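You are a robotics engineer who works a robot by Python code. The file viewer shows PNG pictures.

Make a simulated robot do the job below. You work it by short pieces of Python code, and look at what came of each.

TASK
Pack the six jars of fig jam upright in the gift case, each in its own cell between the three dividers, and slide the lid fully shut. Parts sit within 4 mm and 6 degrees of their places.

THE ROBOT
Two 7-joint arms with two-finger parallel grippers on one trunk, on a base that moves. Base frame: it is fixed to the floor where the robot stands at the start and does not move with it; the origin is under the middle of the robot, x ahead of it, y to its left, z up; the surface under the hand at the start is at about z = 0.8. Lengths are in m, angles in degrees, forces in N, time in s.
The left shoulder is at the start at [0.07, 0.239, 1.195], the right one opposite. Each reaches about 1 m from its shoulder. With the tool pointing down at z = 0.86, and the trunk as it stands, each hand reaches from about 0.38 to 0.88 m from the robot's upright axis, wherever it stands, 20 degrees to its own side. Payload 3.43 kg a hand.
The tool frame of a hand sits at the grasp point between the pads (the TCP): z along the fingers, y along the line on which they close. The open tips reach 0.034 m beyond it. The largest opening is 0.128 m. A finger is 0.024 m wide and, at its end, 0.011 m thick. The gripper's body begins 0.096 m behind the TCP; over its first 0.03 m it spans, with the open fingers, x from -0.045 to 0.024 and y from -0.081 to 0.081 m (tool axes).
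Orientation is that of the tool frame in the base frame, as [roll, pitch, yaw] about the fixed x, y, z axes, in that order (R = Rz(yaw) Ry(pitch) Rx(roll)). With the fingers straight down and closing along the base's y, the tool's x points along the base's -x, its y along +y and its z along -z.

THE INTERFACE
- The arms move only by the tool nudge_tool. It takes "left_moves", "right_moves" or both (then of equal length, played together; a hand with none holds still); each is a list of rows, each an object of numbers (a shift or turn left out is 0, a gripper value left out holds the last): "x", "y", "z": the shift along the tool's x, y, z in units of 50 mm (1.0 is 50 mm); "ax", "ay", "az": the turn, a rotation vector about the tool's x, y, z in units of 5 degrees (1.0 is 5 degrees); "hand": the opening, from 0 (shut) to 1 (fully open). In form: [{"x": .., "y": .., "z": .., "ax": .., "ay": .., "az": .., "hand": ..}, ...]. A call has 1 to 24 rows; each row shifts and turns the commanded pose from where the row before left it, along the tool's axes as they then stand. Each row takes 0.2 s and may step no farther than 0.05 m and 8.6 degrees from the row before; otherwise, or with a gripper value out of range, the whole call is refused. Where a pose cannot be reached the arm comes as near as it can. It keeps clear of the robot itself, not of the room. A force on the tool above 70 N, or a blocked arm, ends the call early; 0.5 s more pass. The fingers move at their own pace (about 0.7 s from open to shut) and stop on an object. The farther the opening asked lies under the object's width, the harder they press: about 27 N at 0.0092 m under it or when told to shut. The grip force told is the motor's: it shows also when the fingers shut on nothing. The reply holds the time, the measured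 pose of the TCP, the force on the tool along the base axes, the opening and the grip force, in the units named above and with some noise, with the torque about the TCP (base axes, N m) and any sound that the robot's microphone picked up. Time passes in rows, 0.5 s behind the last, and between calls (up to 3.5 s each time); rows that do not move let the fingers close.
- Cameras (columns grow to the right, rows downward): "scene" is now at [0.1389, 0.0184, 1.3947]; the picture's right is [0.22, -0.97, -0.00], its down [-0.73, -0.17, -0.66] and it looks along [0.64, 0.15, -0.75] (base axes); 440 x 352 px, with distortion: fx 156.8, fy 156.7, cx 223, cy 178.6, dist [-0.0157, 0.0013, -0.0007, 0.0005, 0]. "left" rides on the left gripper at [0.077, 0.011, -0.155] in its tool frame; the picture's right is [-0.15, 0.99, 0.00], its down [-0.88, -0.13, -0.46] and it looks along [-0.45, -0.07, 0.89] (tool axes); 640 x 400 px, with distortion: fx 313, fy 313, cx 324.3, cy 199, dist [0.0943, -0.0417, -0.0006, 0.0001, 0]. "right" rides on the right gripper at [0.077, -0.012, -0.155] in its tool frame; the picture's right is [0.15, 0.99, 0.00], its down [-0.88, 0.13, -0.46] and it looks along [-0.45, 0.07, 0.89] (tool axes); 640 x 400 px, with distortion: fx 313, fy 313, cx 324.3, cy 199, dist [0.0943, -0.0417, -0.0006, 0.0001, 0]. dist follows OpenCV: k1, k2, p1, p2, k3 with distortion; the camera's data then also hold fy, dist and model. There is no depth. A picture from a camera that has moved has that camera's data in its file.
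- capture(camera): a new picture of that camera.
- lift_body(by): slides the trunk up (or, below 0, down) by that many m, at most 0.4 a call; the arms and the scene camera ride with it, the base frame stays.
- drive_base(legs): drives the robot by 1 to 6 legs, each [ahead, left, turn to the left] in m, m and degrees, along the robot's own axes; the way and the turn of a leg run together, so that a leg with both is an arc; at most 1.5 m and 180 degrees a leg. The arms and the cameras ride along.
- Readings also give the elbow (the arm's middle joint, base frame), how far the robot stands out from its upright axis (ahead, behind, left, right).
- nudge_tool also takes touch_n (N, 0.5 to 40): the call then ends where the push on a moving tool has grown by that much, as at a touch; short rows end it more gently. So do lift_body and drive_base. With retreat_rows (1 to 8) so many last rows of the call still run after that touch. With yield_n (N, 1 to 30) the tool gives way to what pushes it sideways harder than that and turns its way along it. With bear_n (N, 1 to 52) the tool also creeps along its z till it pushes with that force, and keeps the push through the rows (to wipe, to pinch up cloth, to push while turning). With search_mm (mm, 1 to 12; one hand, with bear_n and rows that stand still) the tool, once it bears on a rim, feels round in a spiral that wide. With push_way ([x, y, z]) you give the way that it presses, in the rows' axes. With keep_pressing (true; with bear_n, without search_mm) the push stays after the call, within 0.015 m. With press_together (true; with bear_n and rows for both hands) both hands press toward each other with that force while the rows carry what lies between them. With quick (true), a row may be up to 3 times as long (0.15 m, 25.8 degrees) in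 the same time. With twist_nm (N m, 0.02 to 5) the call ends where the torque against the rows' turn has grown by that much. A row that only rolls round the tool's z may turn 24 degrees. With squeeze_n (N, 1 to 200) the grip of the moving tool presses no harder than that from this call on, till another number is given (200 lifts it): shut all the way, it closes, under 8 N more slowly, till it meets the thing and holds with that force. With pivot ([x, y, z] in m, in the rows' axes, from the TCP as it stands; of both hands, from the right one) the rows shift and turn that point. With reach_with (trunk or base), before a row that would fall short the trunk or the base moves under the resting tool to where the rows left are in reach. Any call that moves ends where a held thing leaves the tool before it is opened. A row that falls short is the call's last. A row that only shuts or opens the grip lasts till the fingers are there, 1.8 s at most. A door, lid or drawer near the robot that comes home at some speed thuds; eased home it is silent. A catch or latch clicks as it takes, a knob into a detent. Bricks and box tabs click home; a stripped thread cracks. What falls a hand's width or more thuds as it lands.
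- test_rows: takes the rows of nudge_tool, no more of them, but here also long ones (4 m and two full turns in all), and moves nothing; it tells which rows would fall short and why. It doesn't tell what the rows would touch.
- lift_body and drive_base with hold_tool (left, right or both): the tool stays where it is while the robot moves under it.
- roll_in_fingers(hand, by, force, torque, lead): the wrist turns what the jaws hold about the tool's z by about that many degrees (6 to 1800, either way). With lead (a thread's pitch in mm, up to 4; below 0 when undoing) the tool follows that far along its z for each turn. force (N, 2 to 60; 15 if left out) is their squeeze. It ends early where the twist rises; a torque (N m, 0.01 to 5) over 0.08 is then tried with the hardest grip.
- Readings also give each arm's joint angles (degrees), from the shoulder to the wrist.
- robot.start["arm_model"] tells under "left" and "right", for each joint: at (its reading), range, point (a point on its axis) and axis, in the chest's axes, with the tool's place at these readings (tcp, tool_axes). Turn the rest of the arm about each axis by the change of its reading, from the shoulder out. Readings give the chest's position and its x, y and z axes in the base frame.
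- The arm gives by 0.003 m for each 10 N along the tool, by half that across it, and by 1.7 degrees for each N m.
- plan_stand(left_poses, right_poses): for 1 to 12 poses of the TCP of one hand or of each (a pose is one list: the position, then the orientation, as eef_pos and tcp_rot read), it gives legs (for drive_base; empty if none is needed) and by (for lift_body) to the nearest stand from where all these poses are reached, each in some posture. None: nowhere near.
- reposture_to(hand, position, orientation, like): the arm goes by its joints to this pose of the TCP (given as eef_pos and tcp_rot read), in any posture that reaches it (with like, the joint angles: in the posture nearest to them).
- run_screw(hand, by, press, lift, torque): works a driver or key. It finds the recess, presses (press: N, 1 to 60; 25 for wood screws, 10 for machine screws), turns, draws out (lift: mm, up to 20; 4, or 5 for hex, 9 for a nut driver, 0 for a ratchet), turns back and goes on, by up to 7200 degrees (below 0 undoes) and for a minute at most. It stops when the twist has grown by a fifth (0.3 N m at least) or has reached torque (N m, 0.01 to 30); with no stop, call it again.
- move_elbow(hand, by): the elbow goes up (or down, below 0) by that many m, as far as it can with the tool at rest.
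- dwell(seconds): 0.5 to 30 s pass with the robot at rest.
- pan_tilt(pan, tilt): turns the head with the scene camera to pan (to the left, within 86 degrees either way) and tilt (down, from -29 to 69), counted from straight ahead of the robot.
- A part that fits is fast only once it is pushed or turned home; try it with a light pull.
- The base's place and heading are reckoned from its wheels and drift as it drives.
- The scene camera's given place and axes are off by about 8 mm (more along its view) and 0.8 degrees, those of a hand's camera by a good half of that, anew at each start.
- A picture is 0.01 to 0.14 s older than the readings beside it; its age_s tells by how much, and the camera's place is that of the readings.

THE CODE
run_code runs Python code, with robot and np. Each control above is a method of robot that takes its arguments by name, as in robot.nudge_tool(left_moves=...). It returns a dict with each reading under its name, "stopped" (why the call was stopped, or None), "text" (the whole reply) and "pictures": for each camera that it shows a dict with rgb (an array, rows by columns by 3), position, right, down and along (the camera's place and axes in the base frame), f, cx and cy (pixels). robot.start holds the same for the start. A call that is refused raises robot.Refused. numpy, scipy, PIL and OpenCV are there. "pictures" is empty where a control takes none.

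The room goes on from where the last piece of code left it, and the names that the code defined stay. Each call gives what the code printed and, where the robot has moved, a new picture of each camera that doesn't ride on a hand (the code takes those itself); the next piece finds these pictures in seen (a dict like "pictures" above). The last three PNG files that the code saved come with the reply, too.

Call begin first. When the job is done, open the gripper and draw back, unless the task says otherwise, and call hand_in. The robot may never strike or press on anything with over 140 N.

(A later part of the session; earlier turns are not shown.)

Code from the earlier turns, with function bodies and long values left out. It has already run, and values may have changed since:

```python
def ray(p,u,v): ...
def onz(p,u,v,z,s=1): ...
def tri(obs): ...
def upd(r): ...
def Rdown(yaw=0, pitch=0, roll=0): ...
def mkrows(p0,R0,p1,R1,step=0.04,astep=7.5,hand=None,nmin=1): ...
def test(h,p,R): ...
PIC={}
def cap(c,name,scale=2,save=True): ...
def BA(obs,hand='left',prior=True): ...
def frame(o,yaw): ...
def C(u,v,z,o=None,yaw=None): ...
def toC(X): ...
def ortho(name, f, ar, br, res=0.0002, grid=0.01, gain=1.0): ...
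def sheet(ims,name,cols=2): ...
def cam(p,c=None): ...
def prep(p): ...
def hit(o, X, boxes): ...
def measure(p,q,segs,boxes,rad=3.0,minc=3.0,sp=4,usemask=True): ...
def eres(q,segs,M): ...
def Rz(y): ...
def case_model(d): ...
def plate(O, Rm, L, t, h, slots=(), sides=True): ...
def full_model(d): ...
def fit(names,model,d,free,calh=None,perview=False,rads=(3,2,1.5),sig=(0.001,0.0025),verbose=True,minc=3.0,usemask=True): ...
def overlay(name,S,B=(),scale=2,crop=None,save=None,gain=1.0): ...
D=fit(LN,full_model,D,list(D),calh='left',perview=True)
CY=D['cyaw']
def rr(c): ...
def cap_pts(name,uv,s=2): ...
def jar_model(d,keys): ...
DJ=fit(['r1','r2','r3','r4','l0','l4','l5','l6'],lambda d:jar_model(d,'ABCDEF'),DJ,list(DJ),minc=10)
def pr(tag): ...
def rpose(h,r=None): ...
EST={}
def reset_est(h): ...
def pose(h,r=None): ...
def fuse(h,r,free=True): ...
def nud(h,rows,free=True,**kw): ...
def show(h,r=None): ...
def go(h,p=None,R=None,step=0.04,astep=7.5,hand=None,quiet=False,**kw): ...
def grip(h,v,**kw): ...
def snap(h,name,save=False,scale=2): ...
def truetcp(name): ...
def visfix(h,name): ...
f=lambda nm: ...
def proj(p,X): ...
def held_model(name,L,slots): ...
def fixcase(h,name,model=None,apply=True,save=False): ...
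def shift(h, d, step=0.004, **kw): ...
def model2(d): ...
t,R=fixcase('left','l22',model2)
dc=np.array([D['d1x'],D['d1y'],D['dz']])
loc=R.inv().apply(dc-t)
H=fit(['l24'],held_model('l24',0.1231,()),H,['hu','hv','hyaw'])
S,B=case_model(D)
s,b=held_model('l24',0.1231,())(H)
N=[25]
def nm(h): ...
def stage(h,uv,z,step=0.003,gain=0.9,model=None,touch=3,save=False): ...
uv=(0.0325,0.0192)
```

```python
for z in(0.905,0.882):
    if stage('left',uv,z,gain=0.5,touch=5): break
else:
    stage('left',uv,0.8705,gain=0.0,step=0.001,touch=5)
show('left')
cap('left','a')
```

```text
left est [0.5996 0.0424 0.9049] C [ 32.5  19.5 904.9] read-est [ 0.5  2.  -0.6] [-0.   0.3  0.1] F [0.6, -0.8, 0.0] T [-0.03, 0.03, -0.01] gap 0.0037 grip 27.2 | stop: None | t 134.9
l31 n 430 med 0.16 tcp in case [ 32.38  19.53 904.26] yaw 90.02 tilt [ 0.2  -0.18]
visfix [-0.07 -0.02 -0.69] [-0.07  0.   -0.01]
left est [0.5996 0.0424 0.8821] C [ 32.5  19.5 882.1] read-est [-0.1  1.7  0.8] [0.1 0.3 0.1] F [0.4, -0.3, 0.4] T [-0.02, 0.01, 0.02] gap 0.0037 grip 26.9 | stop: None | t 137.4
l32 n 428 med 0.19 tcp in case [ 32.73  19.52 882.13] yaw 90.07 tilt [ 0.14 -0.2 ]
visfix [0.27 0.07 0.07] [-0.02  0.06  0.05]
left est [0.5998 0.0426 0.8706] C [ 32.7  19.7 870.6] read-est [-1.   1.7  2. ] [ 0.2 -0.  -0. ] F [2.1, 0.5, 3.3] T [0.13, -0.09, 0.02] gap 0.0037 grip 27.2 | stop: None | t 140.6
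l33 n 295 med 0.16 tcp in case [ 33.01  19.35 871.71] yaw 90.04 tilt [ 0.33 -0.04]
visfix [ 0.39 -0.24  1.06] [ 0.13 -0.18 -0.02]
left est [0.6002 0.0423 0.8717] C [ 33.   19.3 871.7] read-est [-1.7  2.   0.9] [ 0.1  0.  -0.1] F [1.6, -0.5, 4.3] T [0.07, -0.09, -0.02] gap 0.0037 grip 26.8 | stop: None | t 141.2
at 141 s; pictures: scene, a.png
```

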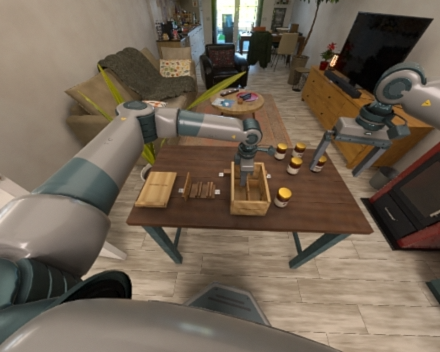

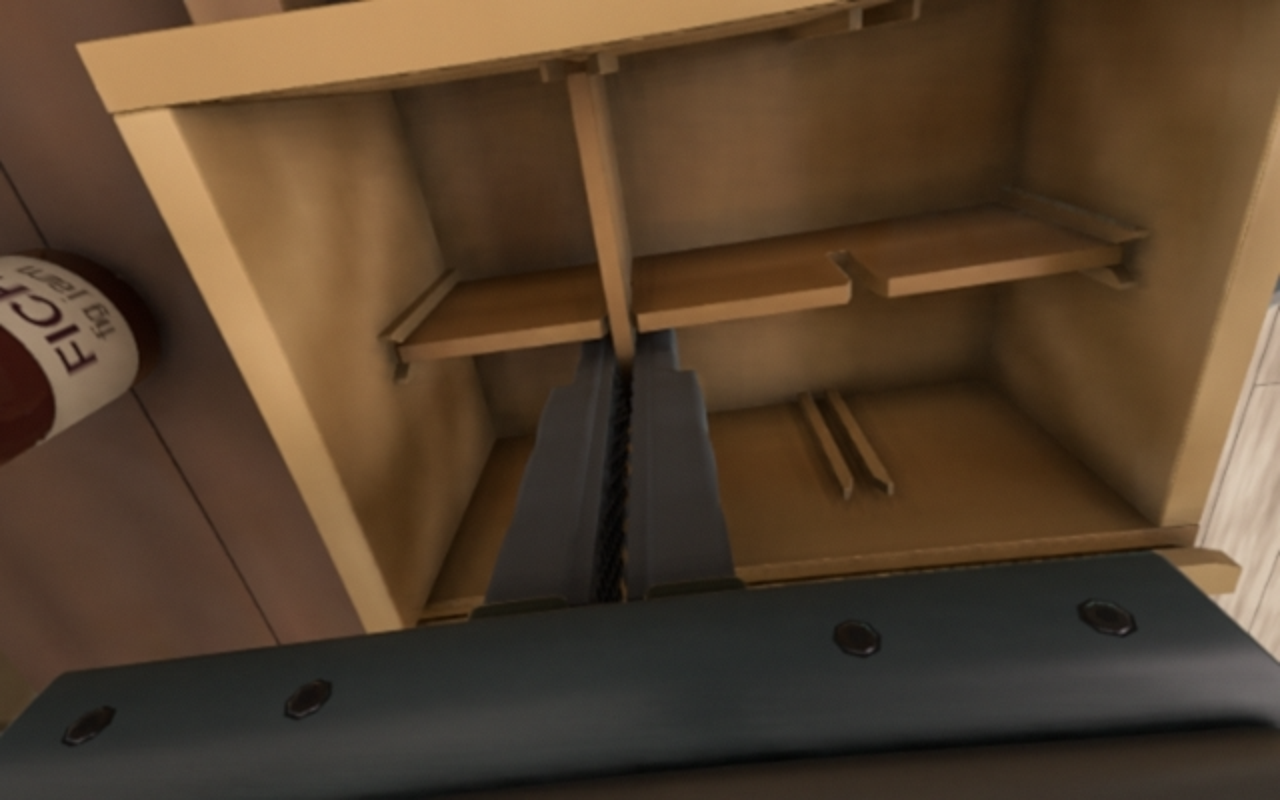

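```python
shift('left',[0,0,0.0007])
grip('left',0.17)
shift('left',[0,0,0.125],step=0.02)
snap('left','b',True)
go('left',C(0.029,0.2706,0.99),Rdown(CY),hand=0.24,step=0.03)
go('left',C(0.029,0.2706,0.93),Rdown(CY))
fixcase('left',nm('left'),model2)
for z in(0.90,0.871):
    if stage('left',(0.029,0.2706),z,step=0.008,gain=0.7,model=model2): break
cap('left','a')
```

```text
left est [0.6002 0.0423 0.8724] C [ 33.   19.3 872.4] read-est [-1.7  2.   0.2] [0.1 0.  0. ] F [0.9, 0.4, 4.1] T [0.11, -0.06, -0.04] gap 0.0037 grip 26.9 | stop: None | t 141.9
left est [0.6002 0.0423 0.8724] C [ 33.   19.3 872.4] read-est [ 0.1  0.9 -0.3] [0.2 0.2 0. ] F [-0.2, -0.2, -0.8] T [0.02, -0.01, 0.01] gap 0.0218 grip 0.1 | stop: None | t 142.9
left est [0.5999 0.0427 0.9971] C [ 32.8  19.8 997.1] read-est [-1.6  2.  -1.6] [ 0.2  0.2 -0.1] F [0.1, -0.1, -1.1] T [-0.02, 0.0, 0.02] gap 0.0218 grip 0.1 | stop: None | t 145.3
left est [0.5488 0.2886 0.9909] C [ 28.9 270.9 990.9] read-est [-0.2  0.2  0.7] [ 0.   0.1 -0.1] F [-0.5, -0.5, -0.1] T [0.01, 0.02, -0.01] gap 0.0309 grip 0.1 | stop: None | t 149.8
left est [0.5493 0.2885 0.9306] C [ 29.3 270.7 930.6] read-est [0.5 0.4 1. ] [ 0.2  0.2 -0.2] F [-0.7, 0.2, 0.1] T [0.05, 0.01, 0.0] gap 0.0309 grip 0.0 | stop: None | t 150.7
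l34 n 179 med 0.10 tcp in case [ 29.94 271.38 929.82] yaw 0.04 tilt [-0.03  0.04]
visfix [ 0.47  0.74 -0.76] [0.04 0.03 0.04]
left est [0.5491 0.2887 0.8999] C [ 29.2 270.9 899.9] read-est [-1.3  0.6 -0.9] [ 0.   0.3 -0.2] F [-0.2, -0.4, -0.9] T [-0.02, 0.01, -0.02] gap 0.0309 grip 0.1 | stop: None | t 153.0
l35 n 122 med 0.20 tcp in case [ 27.93 272.27 901.57] yaw -0.01 tilt [-0.04  0.06]
visfix [-1.49  1.1   1.64] [ 0.02  0.01 -0.05]
left est [0.5485 0.2887 0.871 ] C [ 28.6 271.  871. ] read-est [-0.4 -1.1 -0.5] [ 0.1  0.2 -0.1] F [-0.4, -0.8, 0.8] T [0.0, 0.01, 0.0] gap 0.0309 grip 0.3 | stop: None | t 155.3
l36 n 128 med 0.18 tcp in case [ 28.08 270.77 874.71] yaw -0.03 tilt [-0.05  0.04]
visfix [-0.49 -0.34  3.75] [-0.02  0.   -0.02]
at 156 s; pictures: scene, b.png, a.png
```

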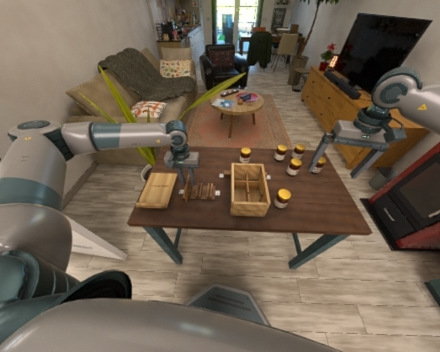

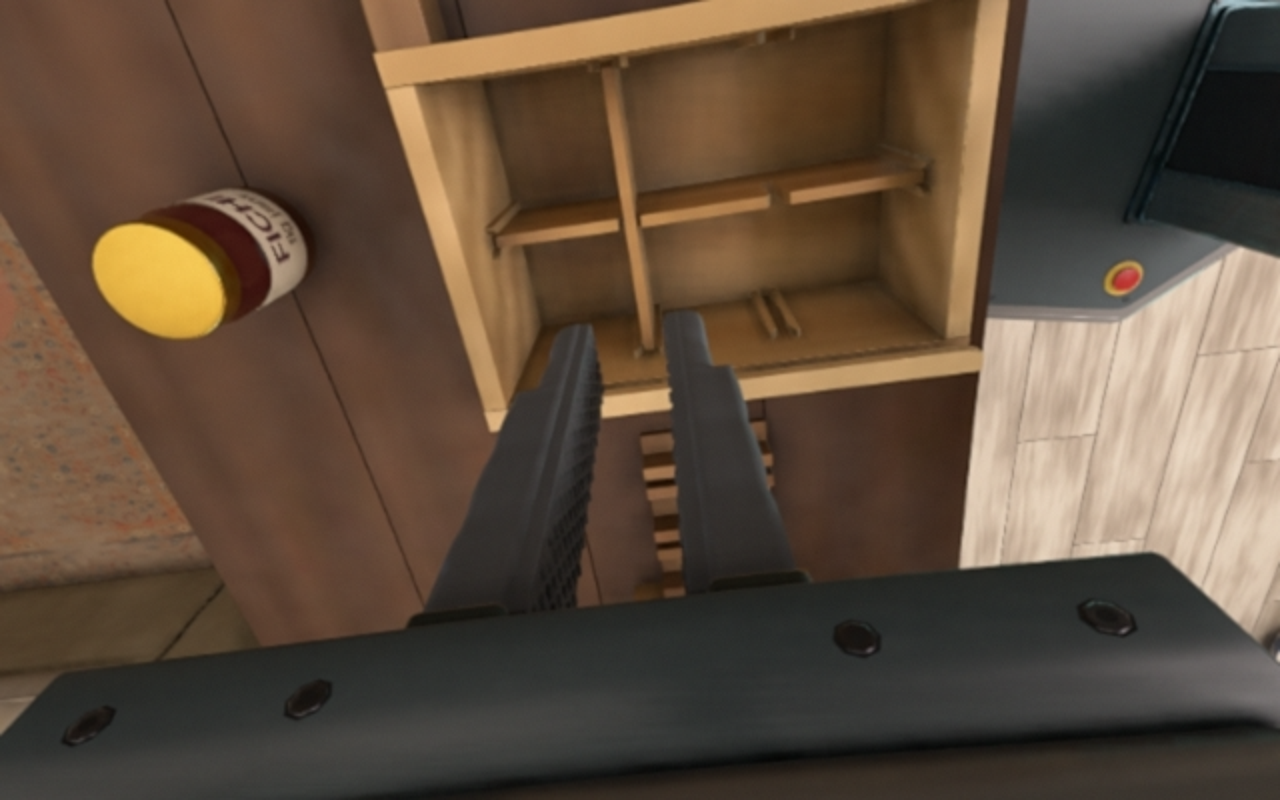

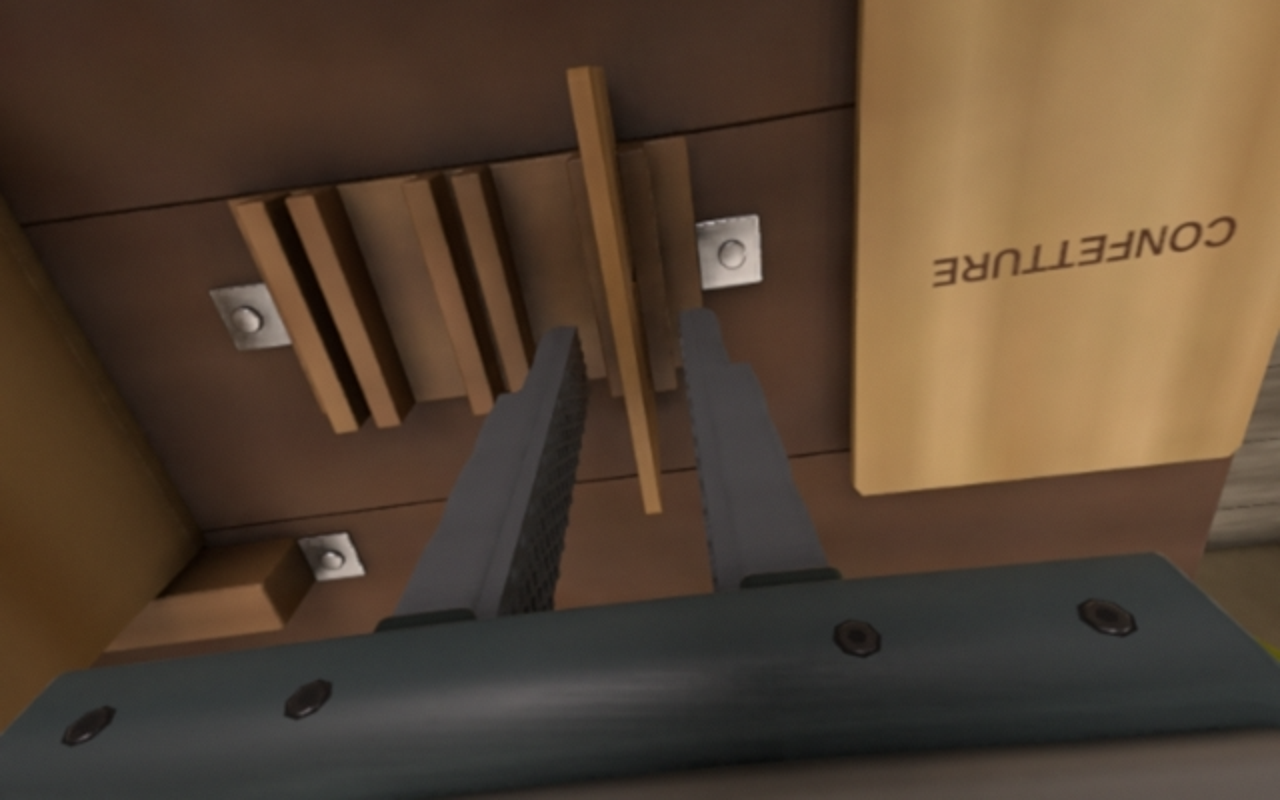

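```python
EST['left']['p'][2]=0.8703
grip('left',0.08);grip('left',0.0)
shift('left',[0,0,0.03],step=0.005,touch_n=10)
shift('left',[0,0,0.11],step=0.03)
D['inrack']=[]
H=dict(hu=-0.0185,hv=0,hw=-0.0043,hR=0.,hP=0.,hyaw=0.)
go('left',C(-0.0325,0.019,1.0),Rdown(CY+90),step=0.03,astep=6)
fixcase('left',nm('left'),case_model)
go('left',C(-0.0325,0.019,0.985),Rdown(CY+90))
n=nm('left');fixcase('left',n,case_model)
H=fit([n],held_model(n,0.1231,()),H,['hu','hv','hyaw'])
S,B=case_model(D);s,b=held_model(n,0.1231,())(H)
overlay(n,S+s,B+b,scale=3,crop=(60,0,500,330),save='a')
```

```text
left est [0.548  0.2883 0.8703] C [ 28.1 270.8 870.3] read-est [ 0.1 -0.5  0.2] [-0.   0.3 -0. ] F [0.1, -0.5, -0.5] T [0.04, 0.04, 0.03] gap 0.0098 grip 0.0 | stop: None | t 156.4
left est [0.548  0.2883 0.8703] C [ 28.1 270.8 870.3] read-est [ 0.1 -0.5  0.1] [-0.   0.3 -0. ] F [-0.3, -0.5, -0.1] T [-0.02, 0.03, -0.01] gap 0.004 grip 27.0 | stop: None | t 157.0
left est [0.5481 0.2883 0.9002] C [ 28.1 270.8 900.2] read-est [ 0.2  0.1 -0.7] [-0.   0.3 -0.1] F [-0.2, -0.2, -0.1] T [0.0, 0.02, 0.0] gap 0.004 grip 27.5 | stop: None | t 158.9
left est [0.548  0.2885 1.0103] C [  28.1  270.9 1010.3] read-est [-0.2  0.9  0.4] [ 0.1  0.2 -0. ] F [0.2, -0.6, -0.5] T [-0.01, -0.04, 0.0] gap 0.004 grip 27.0 | stop: None | t 160.2
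left est [0.5378 0.029  1.    ] C [ -30.7   18.  1000. ] read-est [ 1.7 -0.5  0. ] [ 0.1  0.1 -0.1] F [1.0, 1.1, -0.2] T [0.04, 0.03, -0.01] gap 0.004 grip 27.2 | stop: None | t 164.8
l37 n 370 med 0.07 tcp in case [-30.03  17.11 999.31] yaw 89.9 tilt [-0.09  0.15]
visfix [ 0.87 -0.77 -0.69] [ 0.1   0.05 -0.05]
left est [0.5359 0.0298 0.985 ] C [-32.5  19.1 985. ] read-est [-0.9  1.3  0. ] [-0.1  0.1  0.4] F [0.1, -0.1, -0.6] T [-0.01, 0.01, -0.04] gap 0.004 grip 27.3 | stop: None | t 166.1
l38 n 390 med 0.08 tcp in case [-32.66  19.02 984.43] yaw 90.4 tilt [-0.03 -0.09]
visfix [-0.1  -0.11 -0.57] [-0.08  0.02  0.35]
l38 64 med err 0.19 
{'hu': -0.0189, 'hv': -0.0001, 'hyaw': -0.1983}
at 167 s; pictures: scene, a.png
```

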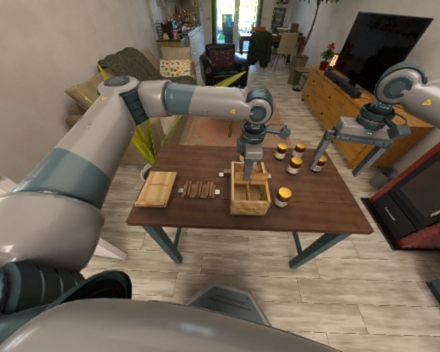

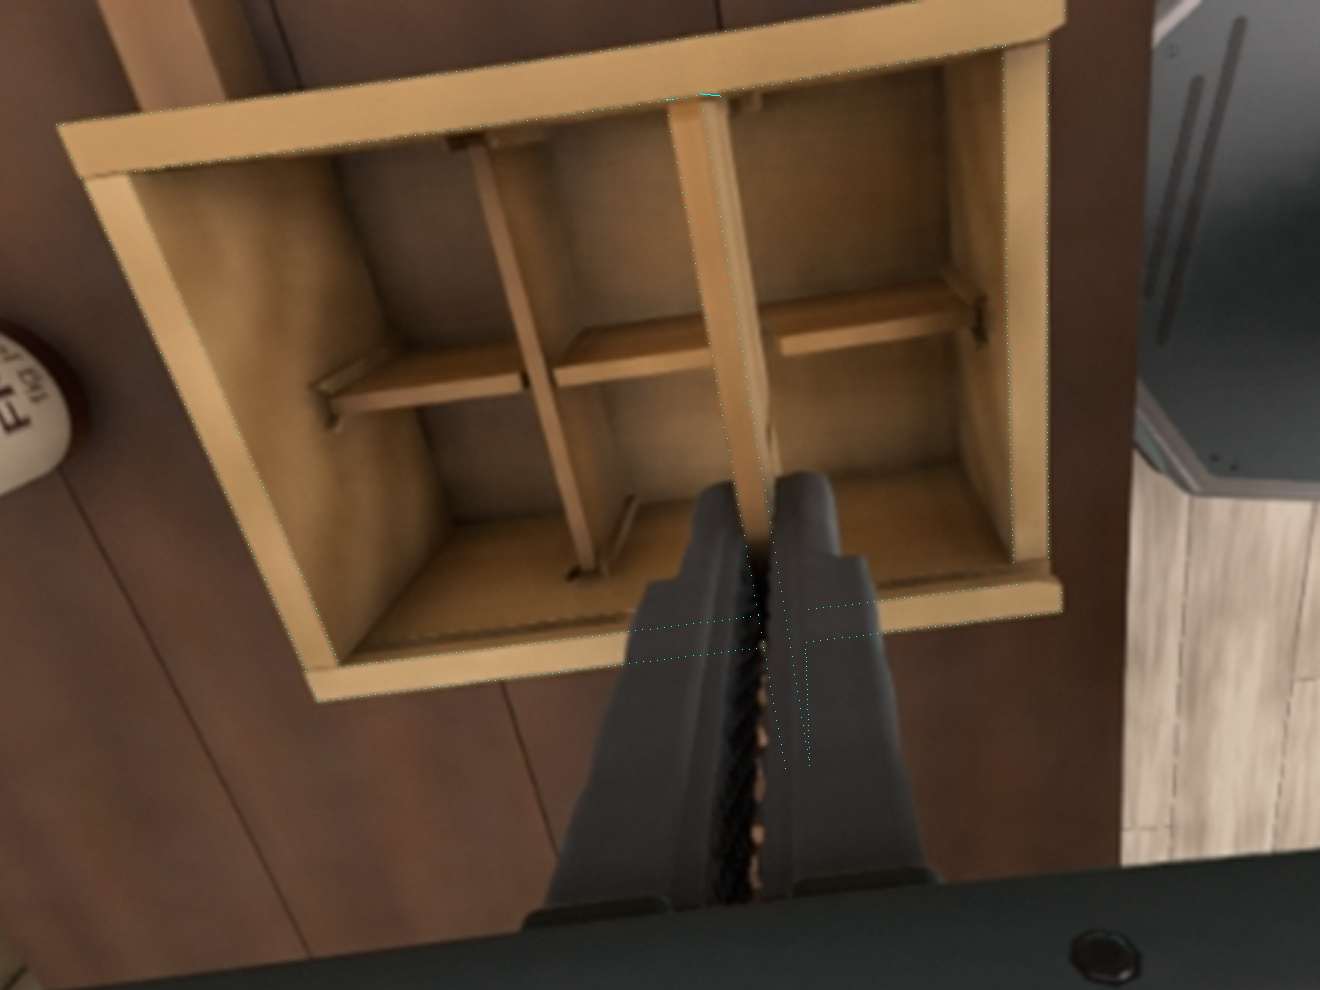

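```python
uv=(-0.0325,0.0189)
for z in(0.978,0.962,0.942,0.925,0.905,0.882):
    if stage('left',uv,z,gain=0.5,touch=3 if z>0.92 else 5): break
else:
    stage('left',uv,0.8703,gain=0.0,step=0.001,touch=5)
show('left')
cap('left','a')
```

```text
left est [0.5358 0.0296 0.978 ] C [-32.7  19.  978. ] read-est [-1.1 -0.2  0.2] [-0.  0.  0.] F [0.4, 0.7, 0.3] T [-0.01, 0.01, 0.01] gap 0.004 grip 27.1 | stop: None | t 167.6
l39 n 398 med 0.07 tcp in case [-33.45  18.96 978.6 ] yaw 90.4 tilt [-0.06 -0.13]
visfix [-0.78 -0.15  0.58] [-0.04  0.03 -0.  ]
left est [0.5354 0.0295 0.9621] C [-33.   19.  962.1] read-est [-0.6  0.6  0.6] [-0.1 -0.   0.1] F [0.3, -0.2, -0.5] T [-0.02, 0.01, 0.03] gap 0.004 grip 26.6 | stop: None | t 169.7
l40 n 425 med 0.08 tcp in case [-33.13  18.42 961.94] yaw 90.39 tilt [-0.07 -0.18]
visfix [-0.   -0.58 -0.11] [-0.05  0.01 -0.  ]
left est [0.5356 0.0294 0.942 ] C [-32.9  18.8 942. ] read-est [-1.5  1.9 -0.1] [0.  0.1 0.1] F [-0.3, 0.3, 0.1] T [0.0, 0.0, -0.01] gap 0.004 grip 26.8 | stop: None | t 172.1
l41 n 460 med 0.09 tcp in case [-32.89  18.44 942.08] yaw 90.66 tilt [-0.05 -0.2 ]
visfix [ 0.08 -0.37  0.09] [-0.02 -0.02  0.26]
left est [0.5357 0.0294 0.9251] C [-32.8  18.8 925.1] read-est [-0.9  1.1  1. ] [ 0.1  0.  -0.3] F [-0.3, -0.8, 0.5] T [-0.02, 0.01, -0.01] gap 0.004 grip 27.2 | stop: None | t 174.2
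l42 n 492 med 0.11 tcp in case [-32.61  18.45 925.04] yaw 90.62 tilt [-0.03 -0.22]
visfix [ 0.2  -0.29 -0.04] [-0.02 -0.02 -0.04]
left est [0.5359 0.0294 0.905 ] C [-32.6  18.7 905. ] read-est [-0.2  0.6  0.3] [-0.   0.1 -0.3] F [-0.4, -0.7, 0.2] T [0.01, 0.02, -0.02] gap 0.004 grip 26.8 | stop: None | t 176.6
l43 n 503 med 0.13 tcp in case [-32.56  17.51 904.81] yaw 90.6 tilt [-0.07 -0.26]
visfix [ 0.23 -1.19 -0.21] [-0.04  0.04 -0.02]
left est [0.536  0.0291 0.8821] C [-32.6  18.4 882.1] read-est [-1.1  2.4  1.8] [ 0.  -0.  -0.3] F [0.9, -2.7, 0.8] T [-0.01, -0.01, -0.01] gap 0.004 grip 27.1 | stop: None | t 179.1
l44 n 427 med 0.12 tcp in case [-32.6   18.47 882.03] yaw 90.66 tilt [-0.02 -0.34]
visfix [-0.04  0.05 -0.11] [-0.08 -0.06  0.06]
left est [0.5359 0.0293 0.8704] C [-32.6  18.7 870.4] read-est [-0.2  2.9  1.5] [ 0.2  0.1 -0.5] F [-1.6, -0.6, 1.8] T [-0.06, 0.02, -0.11] gap 0.004 grip 27.1 | stop: None | t 182.3
l45 n 329 med 0.10 tcp in case [-32.34  18.37 871.07] yaw 90.49 tilt [-0.03 -0.34]
visfix [ 0.3  -0.27  0.66] [-0.02 -0.01 -0.1 ]
left est [0.5362 0.0291 0.8711] C [-32.3  18.4 871.1] read-est [-0.5  3.1  0.8] [ 0.2  0.1 -0.4] F [-1.4, -0.1, 3.4] T [-0.05, 0.02, -0.1] gap 0.004 grip 26.9 | stop: None | t 182.8
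at 183 s; pictures: scene, a.png
```

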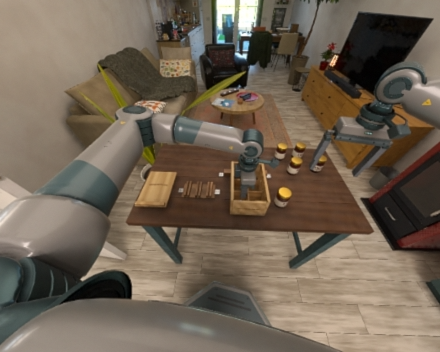

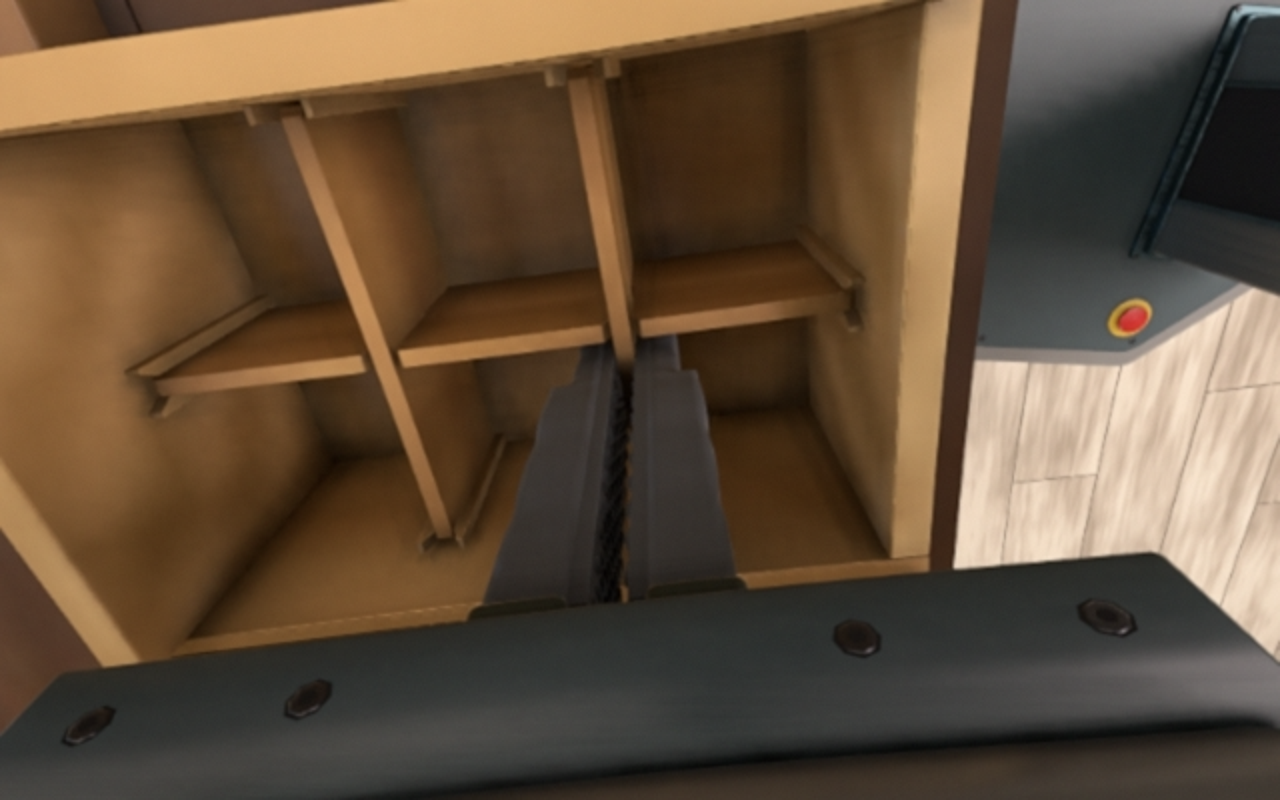

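```python
shift('left',[0,0,0.0007])
grip('left',0.17)
shift('left',[0,0,0.135],step=0.02)
grip('left',0.45)
snap('left','l46',True)
def toolf(name,g):
    t,R=truetcp(name);return lambda a,b: t+R.apply(g(a,b))
ims=[ortho('r2',toolf('r2',lambda a,b:[a,0.064,-b]),(-0.025,0.025),(-0.045,0.05),0.00012,0.005,gain=2),
ortho('r2',toolf('r2',lambda a,b:[0.012,a,-b]),(0.05,0.10),(-0.045,0.05),0.00012,0.005,gain=2),
ortho('l46',toolf('l46',lambda a,b:[0.012,a,-b]),(0.015,0.065),(-0.045,0.05),0.00012,0.005,gain=2)]
sheet(ims,'a',3)
```

```text
left est [0.5362 0.0291 0.8718] C [-32.3  18.4 871.8] read-est [-0.4  3.1  0.1] [ 0.2  0.1 -0.4] F [-1.3, -1.5, 2.4] T [-0.1, 0.03, -0.1] gap 0.004 grip 26.7 | stop: None | t 183.6
left est [0.5362 0.0291 0.8718] C [-32.3  18.4 871.8] read-est [-1.5  3.  -1.4] [ 0.2  0.1 -0.4] F [0.4, 0.5, -0.3] T [0.01, 0.02, 0.02] gap 0.022 grip 0.0 | stop: None | t 184.3
left est [0.5362 0.0294 1.0066] C [ -32.3   18.7 1006.6] read-est [-0.2  1.8 -0.9] [ 0.2  0.1 -0.4] F [-0.3, -0.1, -0.5] T [-0.03, 0.01, -0.04] gap 0.022 grip 0.0 | stop: None | t 186.2
left est [0.5362 0.0294 1.0066] C [ -32.3   18.7 1006.6] read-est [-0.2  1.7 -0.8] [ 0.3  0.3 -0.4] F [-0.4, 0.7, -0.2] T [0.02, 0.01, 0.0] gap 0.057 grip 0.1 | stop: None | t 186.7
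at 187 s; pictures: scene, l46.png, a.png
```

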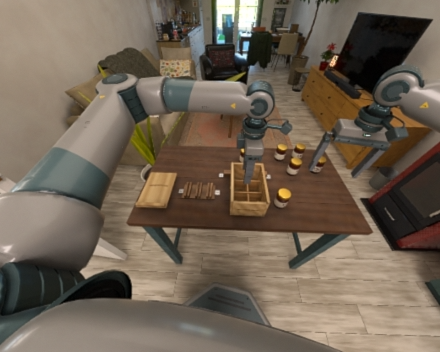

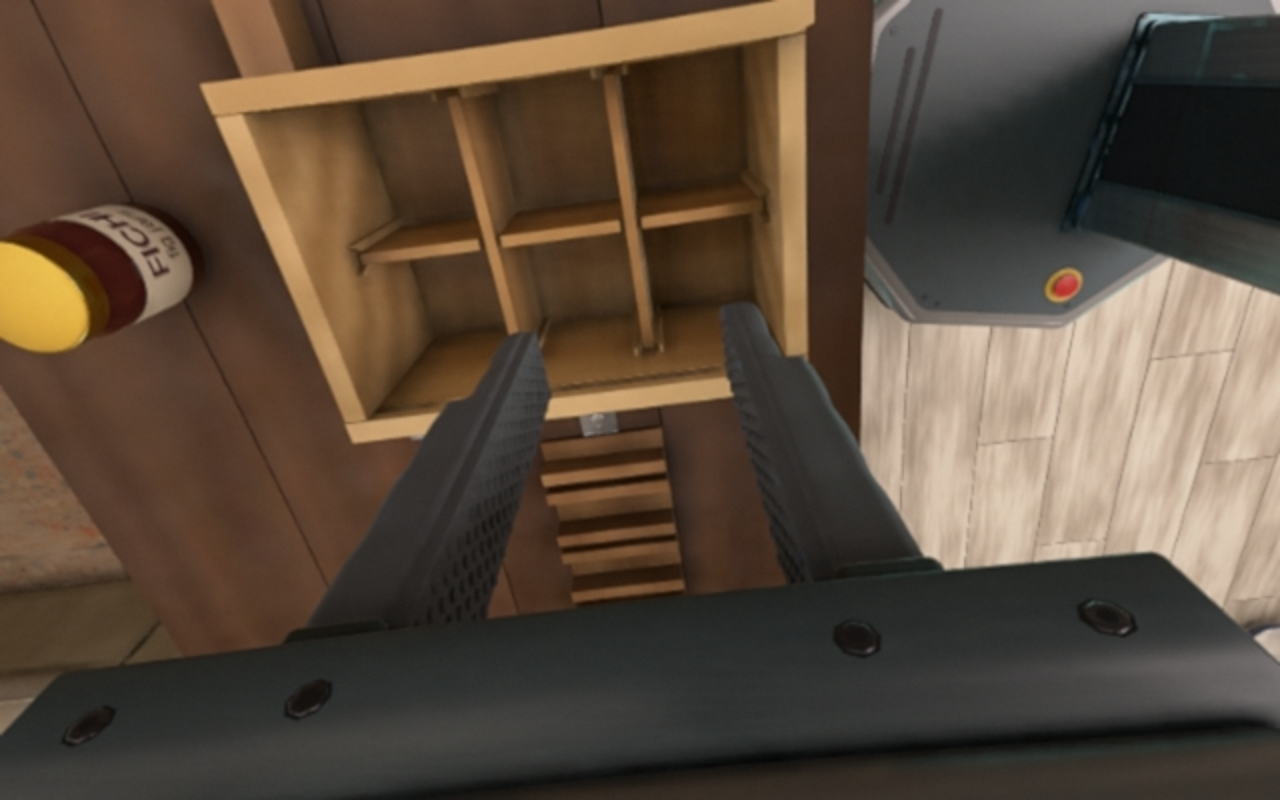

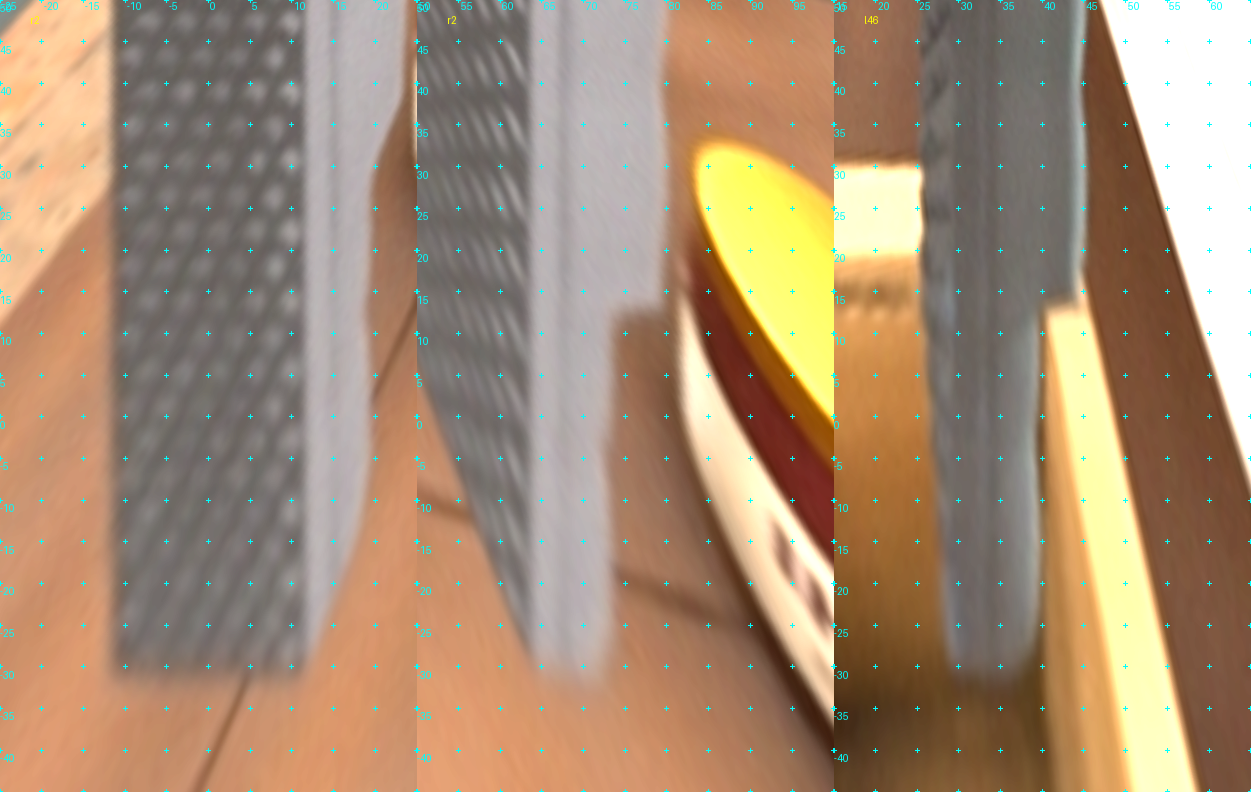

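```python
go('left',C(-0.03,0.33,1.05),Rdown(CY+30),step=0.04)
def jar_prof(x,y,prof):
    S=[];a=np.linspace(0,2*np.pi,49)
    for r,z in prof:
        X=np.c_[x+r*np.cos(a),y+r*np.sin(a),np.full(49,z)];S+=list(zip(X[:-1],X[1:]))
    return S
prof=[(0.025,0.884),(0.025,0.872),(0.027,0.864),(0.027,0.802)]
a=overlay('l4',jar_prof(DJ['Bx'],DJ['By'],prof),scale=6,crop=(20,40,150,135),gain=1.5)
b=overlay('l6',jar_prof(DJ['Ax'],DJ['Ay'],prof),scale=6,crop=(110,100,240,195),gain=1.5)
c_=overlay('r5',jar_prof(DJ['Bx'],DJ['By'],prof),scale=6,crop=(140,190,270,285),gain=1.5)
d_=overlay('r3',jar_prof(DJ['Bx'],DJ['By'],prof),scale=6,crop=(510,70,640,165),gain=1.5)
sheet([a,b,c_,d_],'a')
```

```text
left est [0.4804 0.3377 1.0505] C [ -29.   332.  1050.5] read-est [0.5 1.9 0.4] [ 0.3 -0.1 -0.1] F [-0.7, -0.5, -1.0] T [0.01, -0.02, 0.01] gap 0.057 grip 0.0 | stop: None | t 190.3
at 190 s; pictures: scene, a.png
```

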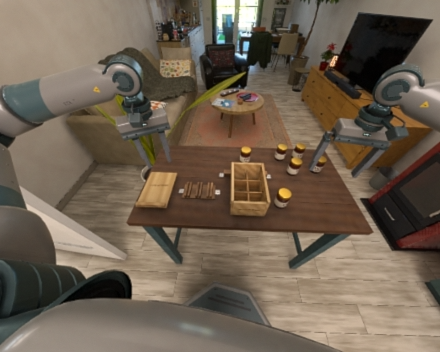

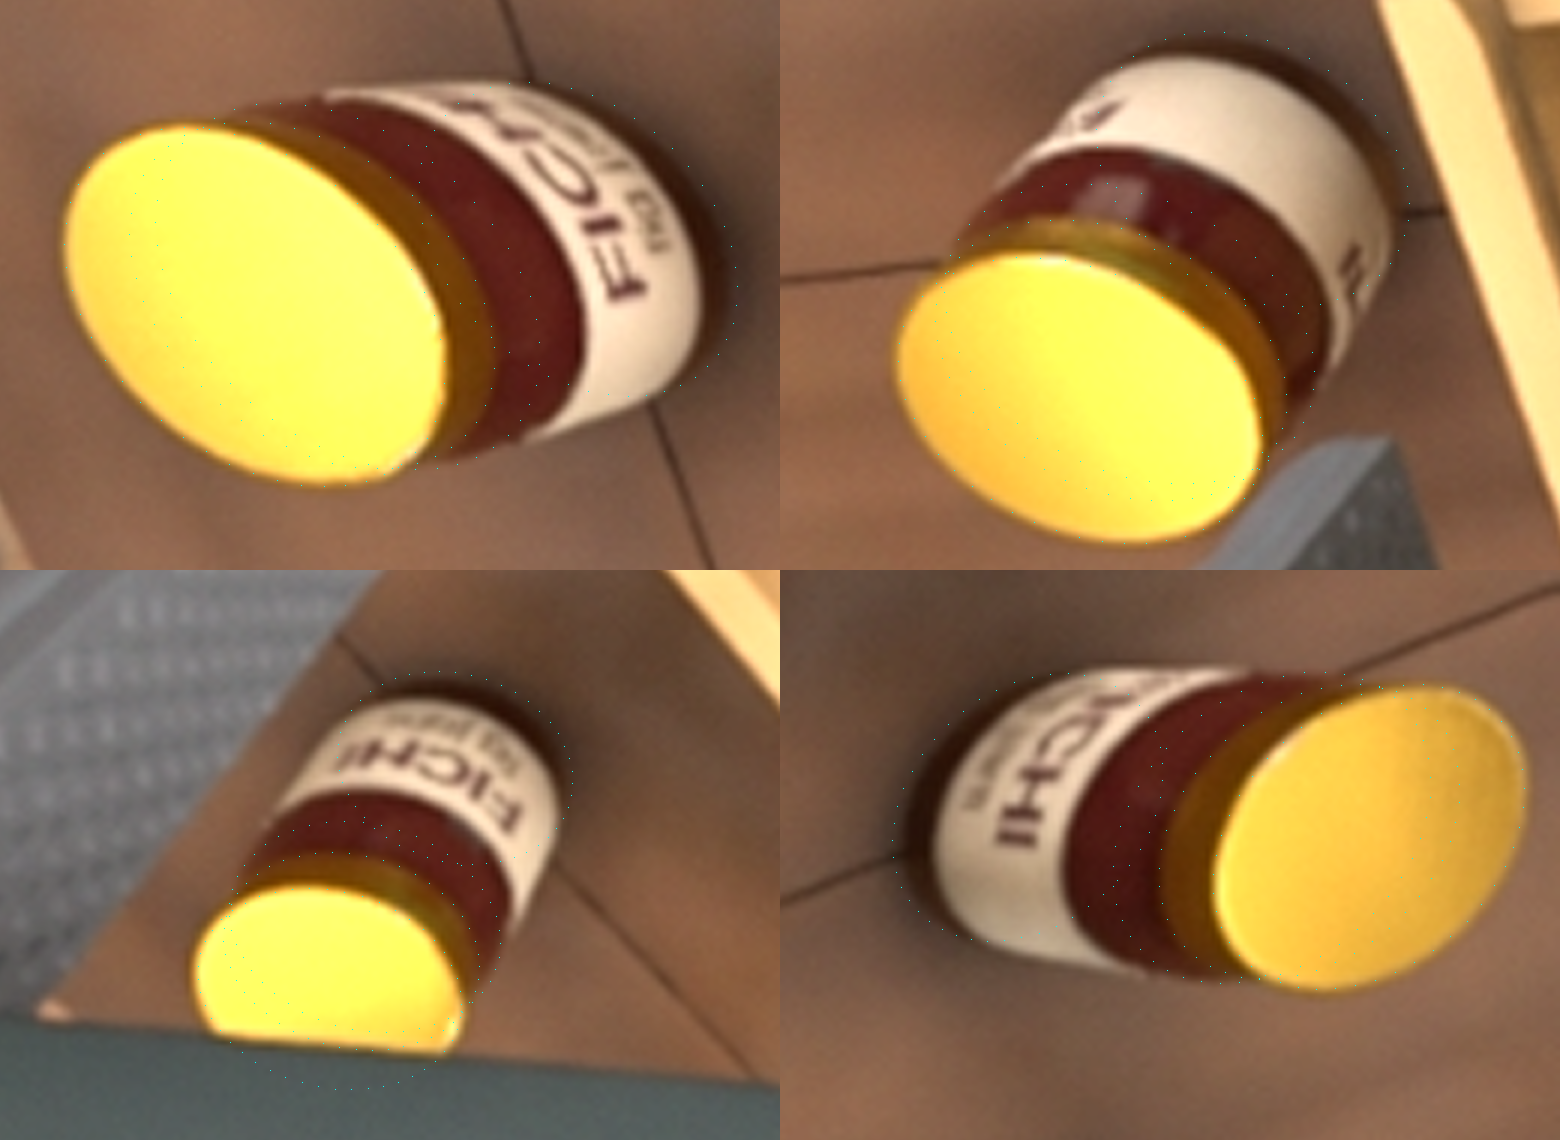

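```python
JP={j:np.array([DJ[j+'x'],DJ[j+'y']]) for j in 'ABCDEF'};JP['D']=onz(cam(PIC['r2']),676,465,0.884,2)[:2];print(JP)
reset_est('right')
for j in 'BCDEF':
    print(j,test('right',[*JP[j],1.03],Rdown(CY-45)).replace('\n',' ')[:400]);print(j,test('right',[*JP[j],0.907],Rdown(CY-45)).replace('\n',' ')[:200])
def capfit(name,xy,z=0.884,free=('Ax','Ay'),rads=(5,3,1.5)):
    d=dict(Ax=xy[0],Ay=xy[1],jz=z,jr=0.0252)
    def m(d):
        a=np.linspace(0,2*np.pi,37);X=np.c_[d['Ax']+d['jr']*np.cos(a),d['Ay']+d['jr']*np.sin(a),np.full(37,d['jz'])]
        return list(zip(X[:-1],X[1:])),[]
    d=fit([name],m,d,list(free),rads=rads,verbose=False,minc=10)
    p=PIC[name];S,B=m(d);M=measure(p,cam(p),S,B,1.5,10);e=eres(cam(p),S,M)
    t,R=truetcp(name);X=np.array([d['Ax'],d['Ay'],d['jz']]);loc=R.inv().apply(X-t)
    print(name,'cap n',len(M),'med %.2f'%np.median(np.abs(e)),'at',X,'moved',((X[:2]-xy)*1e3).round(1),'in tool',(loc*1e3).round(1))
    return X,loc,S
def tcp_for(xy,R,ox,z):
    # jar axis at tool x = ox
    p=np.array([xy[0],xy[1],0])-R.apply([ox,0,0]);p[2]=z;return p
Rj=Rdown(CY-45);ox=0.0085
go('right',tcp_for(JP['A'],Rj,ox,1.0),Rj,hand=0.56)
go('right',tcp_for(JP['A'],Rj,ox,0.95),Rj)
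n=nm('right');snap('right',n);X,loc,S=capfit(n,JP['A'])
overlay(n,S,save='a')
```

```text
{'A': array([ 0.5579, -0.1341]), 'B': array([0.7993, 0.0577]), 'C': array([ 0.7704, -0.1959]), 'D': array([ 0.8696, -0.1317]), 'E': array([ 0.9014, -0.2282]), 'F': array([ 0.8168, -0.3163])}
B right hand would fall short: row 7 (row 7: the arm is stretched; short by 0.025 m and 2.0 degrees; no clear posture reaches the last pose from here; it does with the base 0.1 m ahead and 0.0 to the left; it does with the tool turned by [25.0, -17.0, 0.0] degrees about the base axes; with reach_with the robot looks for a place from which the rows are in reach)
B right hand would fall short: row 7 (row 7: the arm is stretched; short by 0.023 m and 2.0 degrees; no clear posture reaches the last pose from here; it does with the base 0.1 m ahead and 0.0 to the le
C every row is in reach
C every row is in reach
D right hand would fall short: row 6 (row 6: the arm is stretched; short by 0.041 m and 5.0 degrees; no clear posture reaches the last pose from here; it does with the base 0.1 m ahead and 0.0 to the left; it does with the tool turned by [6.0, -29.0, 0.0] degrees about the base axes; with reach_with the robot looks for a place from which the rows are in reach)
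D right hand would fall short: row 6 (row 6: the arm is stretched; short by 0.041 m and 4.0 degrees; no clear posture reaches the last pose from here; it does with the base 0.1 m ahead and 0.0 to the le
E right hand would fall short: row 5, 6 (row 5: the arm is stretched; short by 0.01 m and 1.0 degrees; no clear posture reaches the last pose from here; it does with the base 0.2 m ahead and 0.0 to the left; it does with the tool turned by [6.0, -29.0, 0.0] degrees about the base axes; with reach_with the robot looks for a place from which the rows are in reach)
E right hand would fall short: row 5, 6 (row 5: the arm is stretched; short by 0.008 m and 1.0 degrees; no clear posture reaches the last pose from here; it does with the base 0.2 m ahead and 0.0 to the
F every row is in reach
F every row is in reach
right est [ 0.5639 -0.1377  0.999 ] C [ -36.5 -150.7  999. ] read-est [-0.9  1.  -0.9] [-0.1 -0.  -0.1] F [0.1, 0.0, -1.4] T [0.01, 0.01, 0.03] gap 0.0716 grip 0.0 | stop: None | t 191.9
right est [ 0.5649 -0.1392  0.9504] C [ -35.8 -152.3  950.4] read-est [-0.  -0.7  0.7] [-0.1 -0.1 -0. ] F [-0.4, 0.8, 0.3] T [0.0, -0.03, 0.02] gap 0.0716 grip 0.1 | stop: None | t 192.9
r46 cap n 36 med 0.19 at [ 0.5579 -0.1348  0.884 ] moved [ 0.  -0.7] in tool [ 8.3 -0.2 66.4]
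at 193 s; pictures: scene, a.png
```

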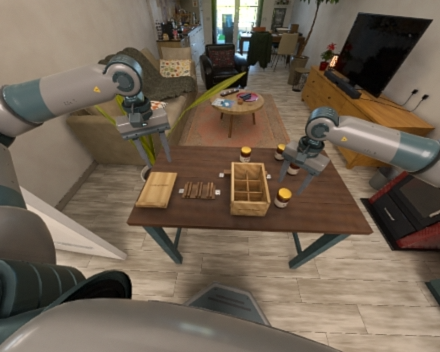

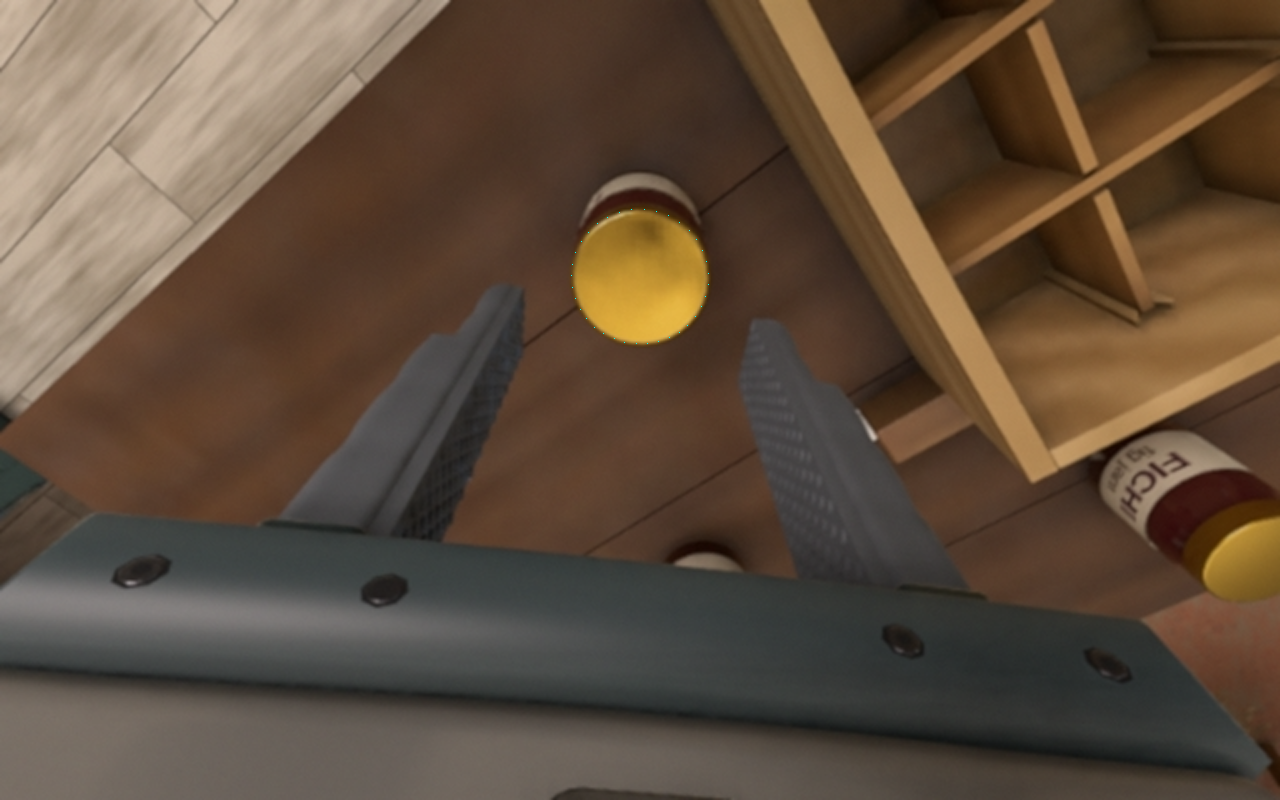

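```python
go('right',tcp_for(X[:2],Rj,ox,0.907),pose('right')[1],step=0.008,touch_n=4)
n=nm('right');snap('right',n);X,loc,S=capfit(n,X[:2])
R=pose('right')[1];err=np.array([loc[0]-ox,loc[1],0])
if np.linalg.norm(err)>0.0006: go('right',pose('right')[0]+R.apply(err)*0.8,R)
grip('right',0.44)
grip('right',0.0)
n=nm('right');snap('right',n);X,loc,S=capfit(n,X[:2])
shift('right',[0,0,0.02],step=0.004)
n=nm('right');snap('right',n);X,loc,S=capfit(n,X[:2],X[2]+0.02,free=('Ax','Ay','jz'));show('right')
overlay(n,S,save='a')
```

```text
right est [ 0.5647 -0.1397  0.9073] C [ -36.2 -152.7  907.3] read-est [-0.9 -0.2  1. ] [-0.1 -0.1 -0. ] F [0.0, 0.1, -0.1] T [-0.02, 0.01, 0.0] gap 0.0716 grip 0.0 | stop: None | t 195.6
r47 cap n 36 med 0.19 at [ 0.5583 -0.136   0.884 ] moved [ 0.4 -1.2] in tool [ 7.3 -0.5 23.3]
right est [ 0.5652 -0.1404  0.9072] C [ -35.8 -153.5  907.2] read-est [-0.2  0.5 -0.5] [-0.1 -0.1 -0. ] F [0.5, -0.3, 0.0] T [-0.03, 0.01, -0.02] gap 0.0716 grip 0.0 | stop: None | t 196.7
right est [ 0.5652 -0.1404  0.9072] C [ -35.8 -153.5  907.2] read-est [-0.1  0.8 -0.3] [-0.1  0.  -0. ] F [0.2, -0.1, 0.3] T [0.01, 0.02, 0.0] gap 0.0568 grip 0.1 | stop: None | t 197.2
right est [ 0.5652 -0.1404  0.9072] C [ -35.8 -153.5  907.2] read-est [ 0.2  0.7 -0.3] [-0.   0.2 -0. ] F [0.0, 1.4, 2.2] T [0.01, 0.03, 0.02] gap 0.05 grip 27.2 | stop: None | t 198.2
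r48 cap n 29 med 0.26 at [ 0.5581 -0.1359  0.884 ] moved [-0.3  0.1] in tool [ 8.4 -0.3 23.2]
right est [ 0.5654 -0.14    0.9271] C [ -35.5 -153.2  927.1] read-est [ 1.3  1.5 -0.4] [-0.1  0.1 -0. ] F [0.3, -0.4, -2.4] T [0.03, -0.01, 0.0] gap 0.05 grip 27.3 | stop: None | t 200.3
r49 cap n 29 med 0.17 at [ 0.5587 -0.136   0.9025] moved [ 0.7 -0.1] in tool [ 7.8 -0.4 24.6]
right est [ 0.5654 -0.14    0.9271] C [ -35.5 -153.2  927.1] read-est [ 1.3  1.4 -0.5] [-0.1  0.1 -0. ] F [0.4, 0.7, -4.0] T [0.0, -0.01, -0.01] gap 0.05 grip 26.6 | stop: None | t 200.8
at 201 s; pictures: scene, a.png
```

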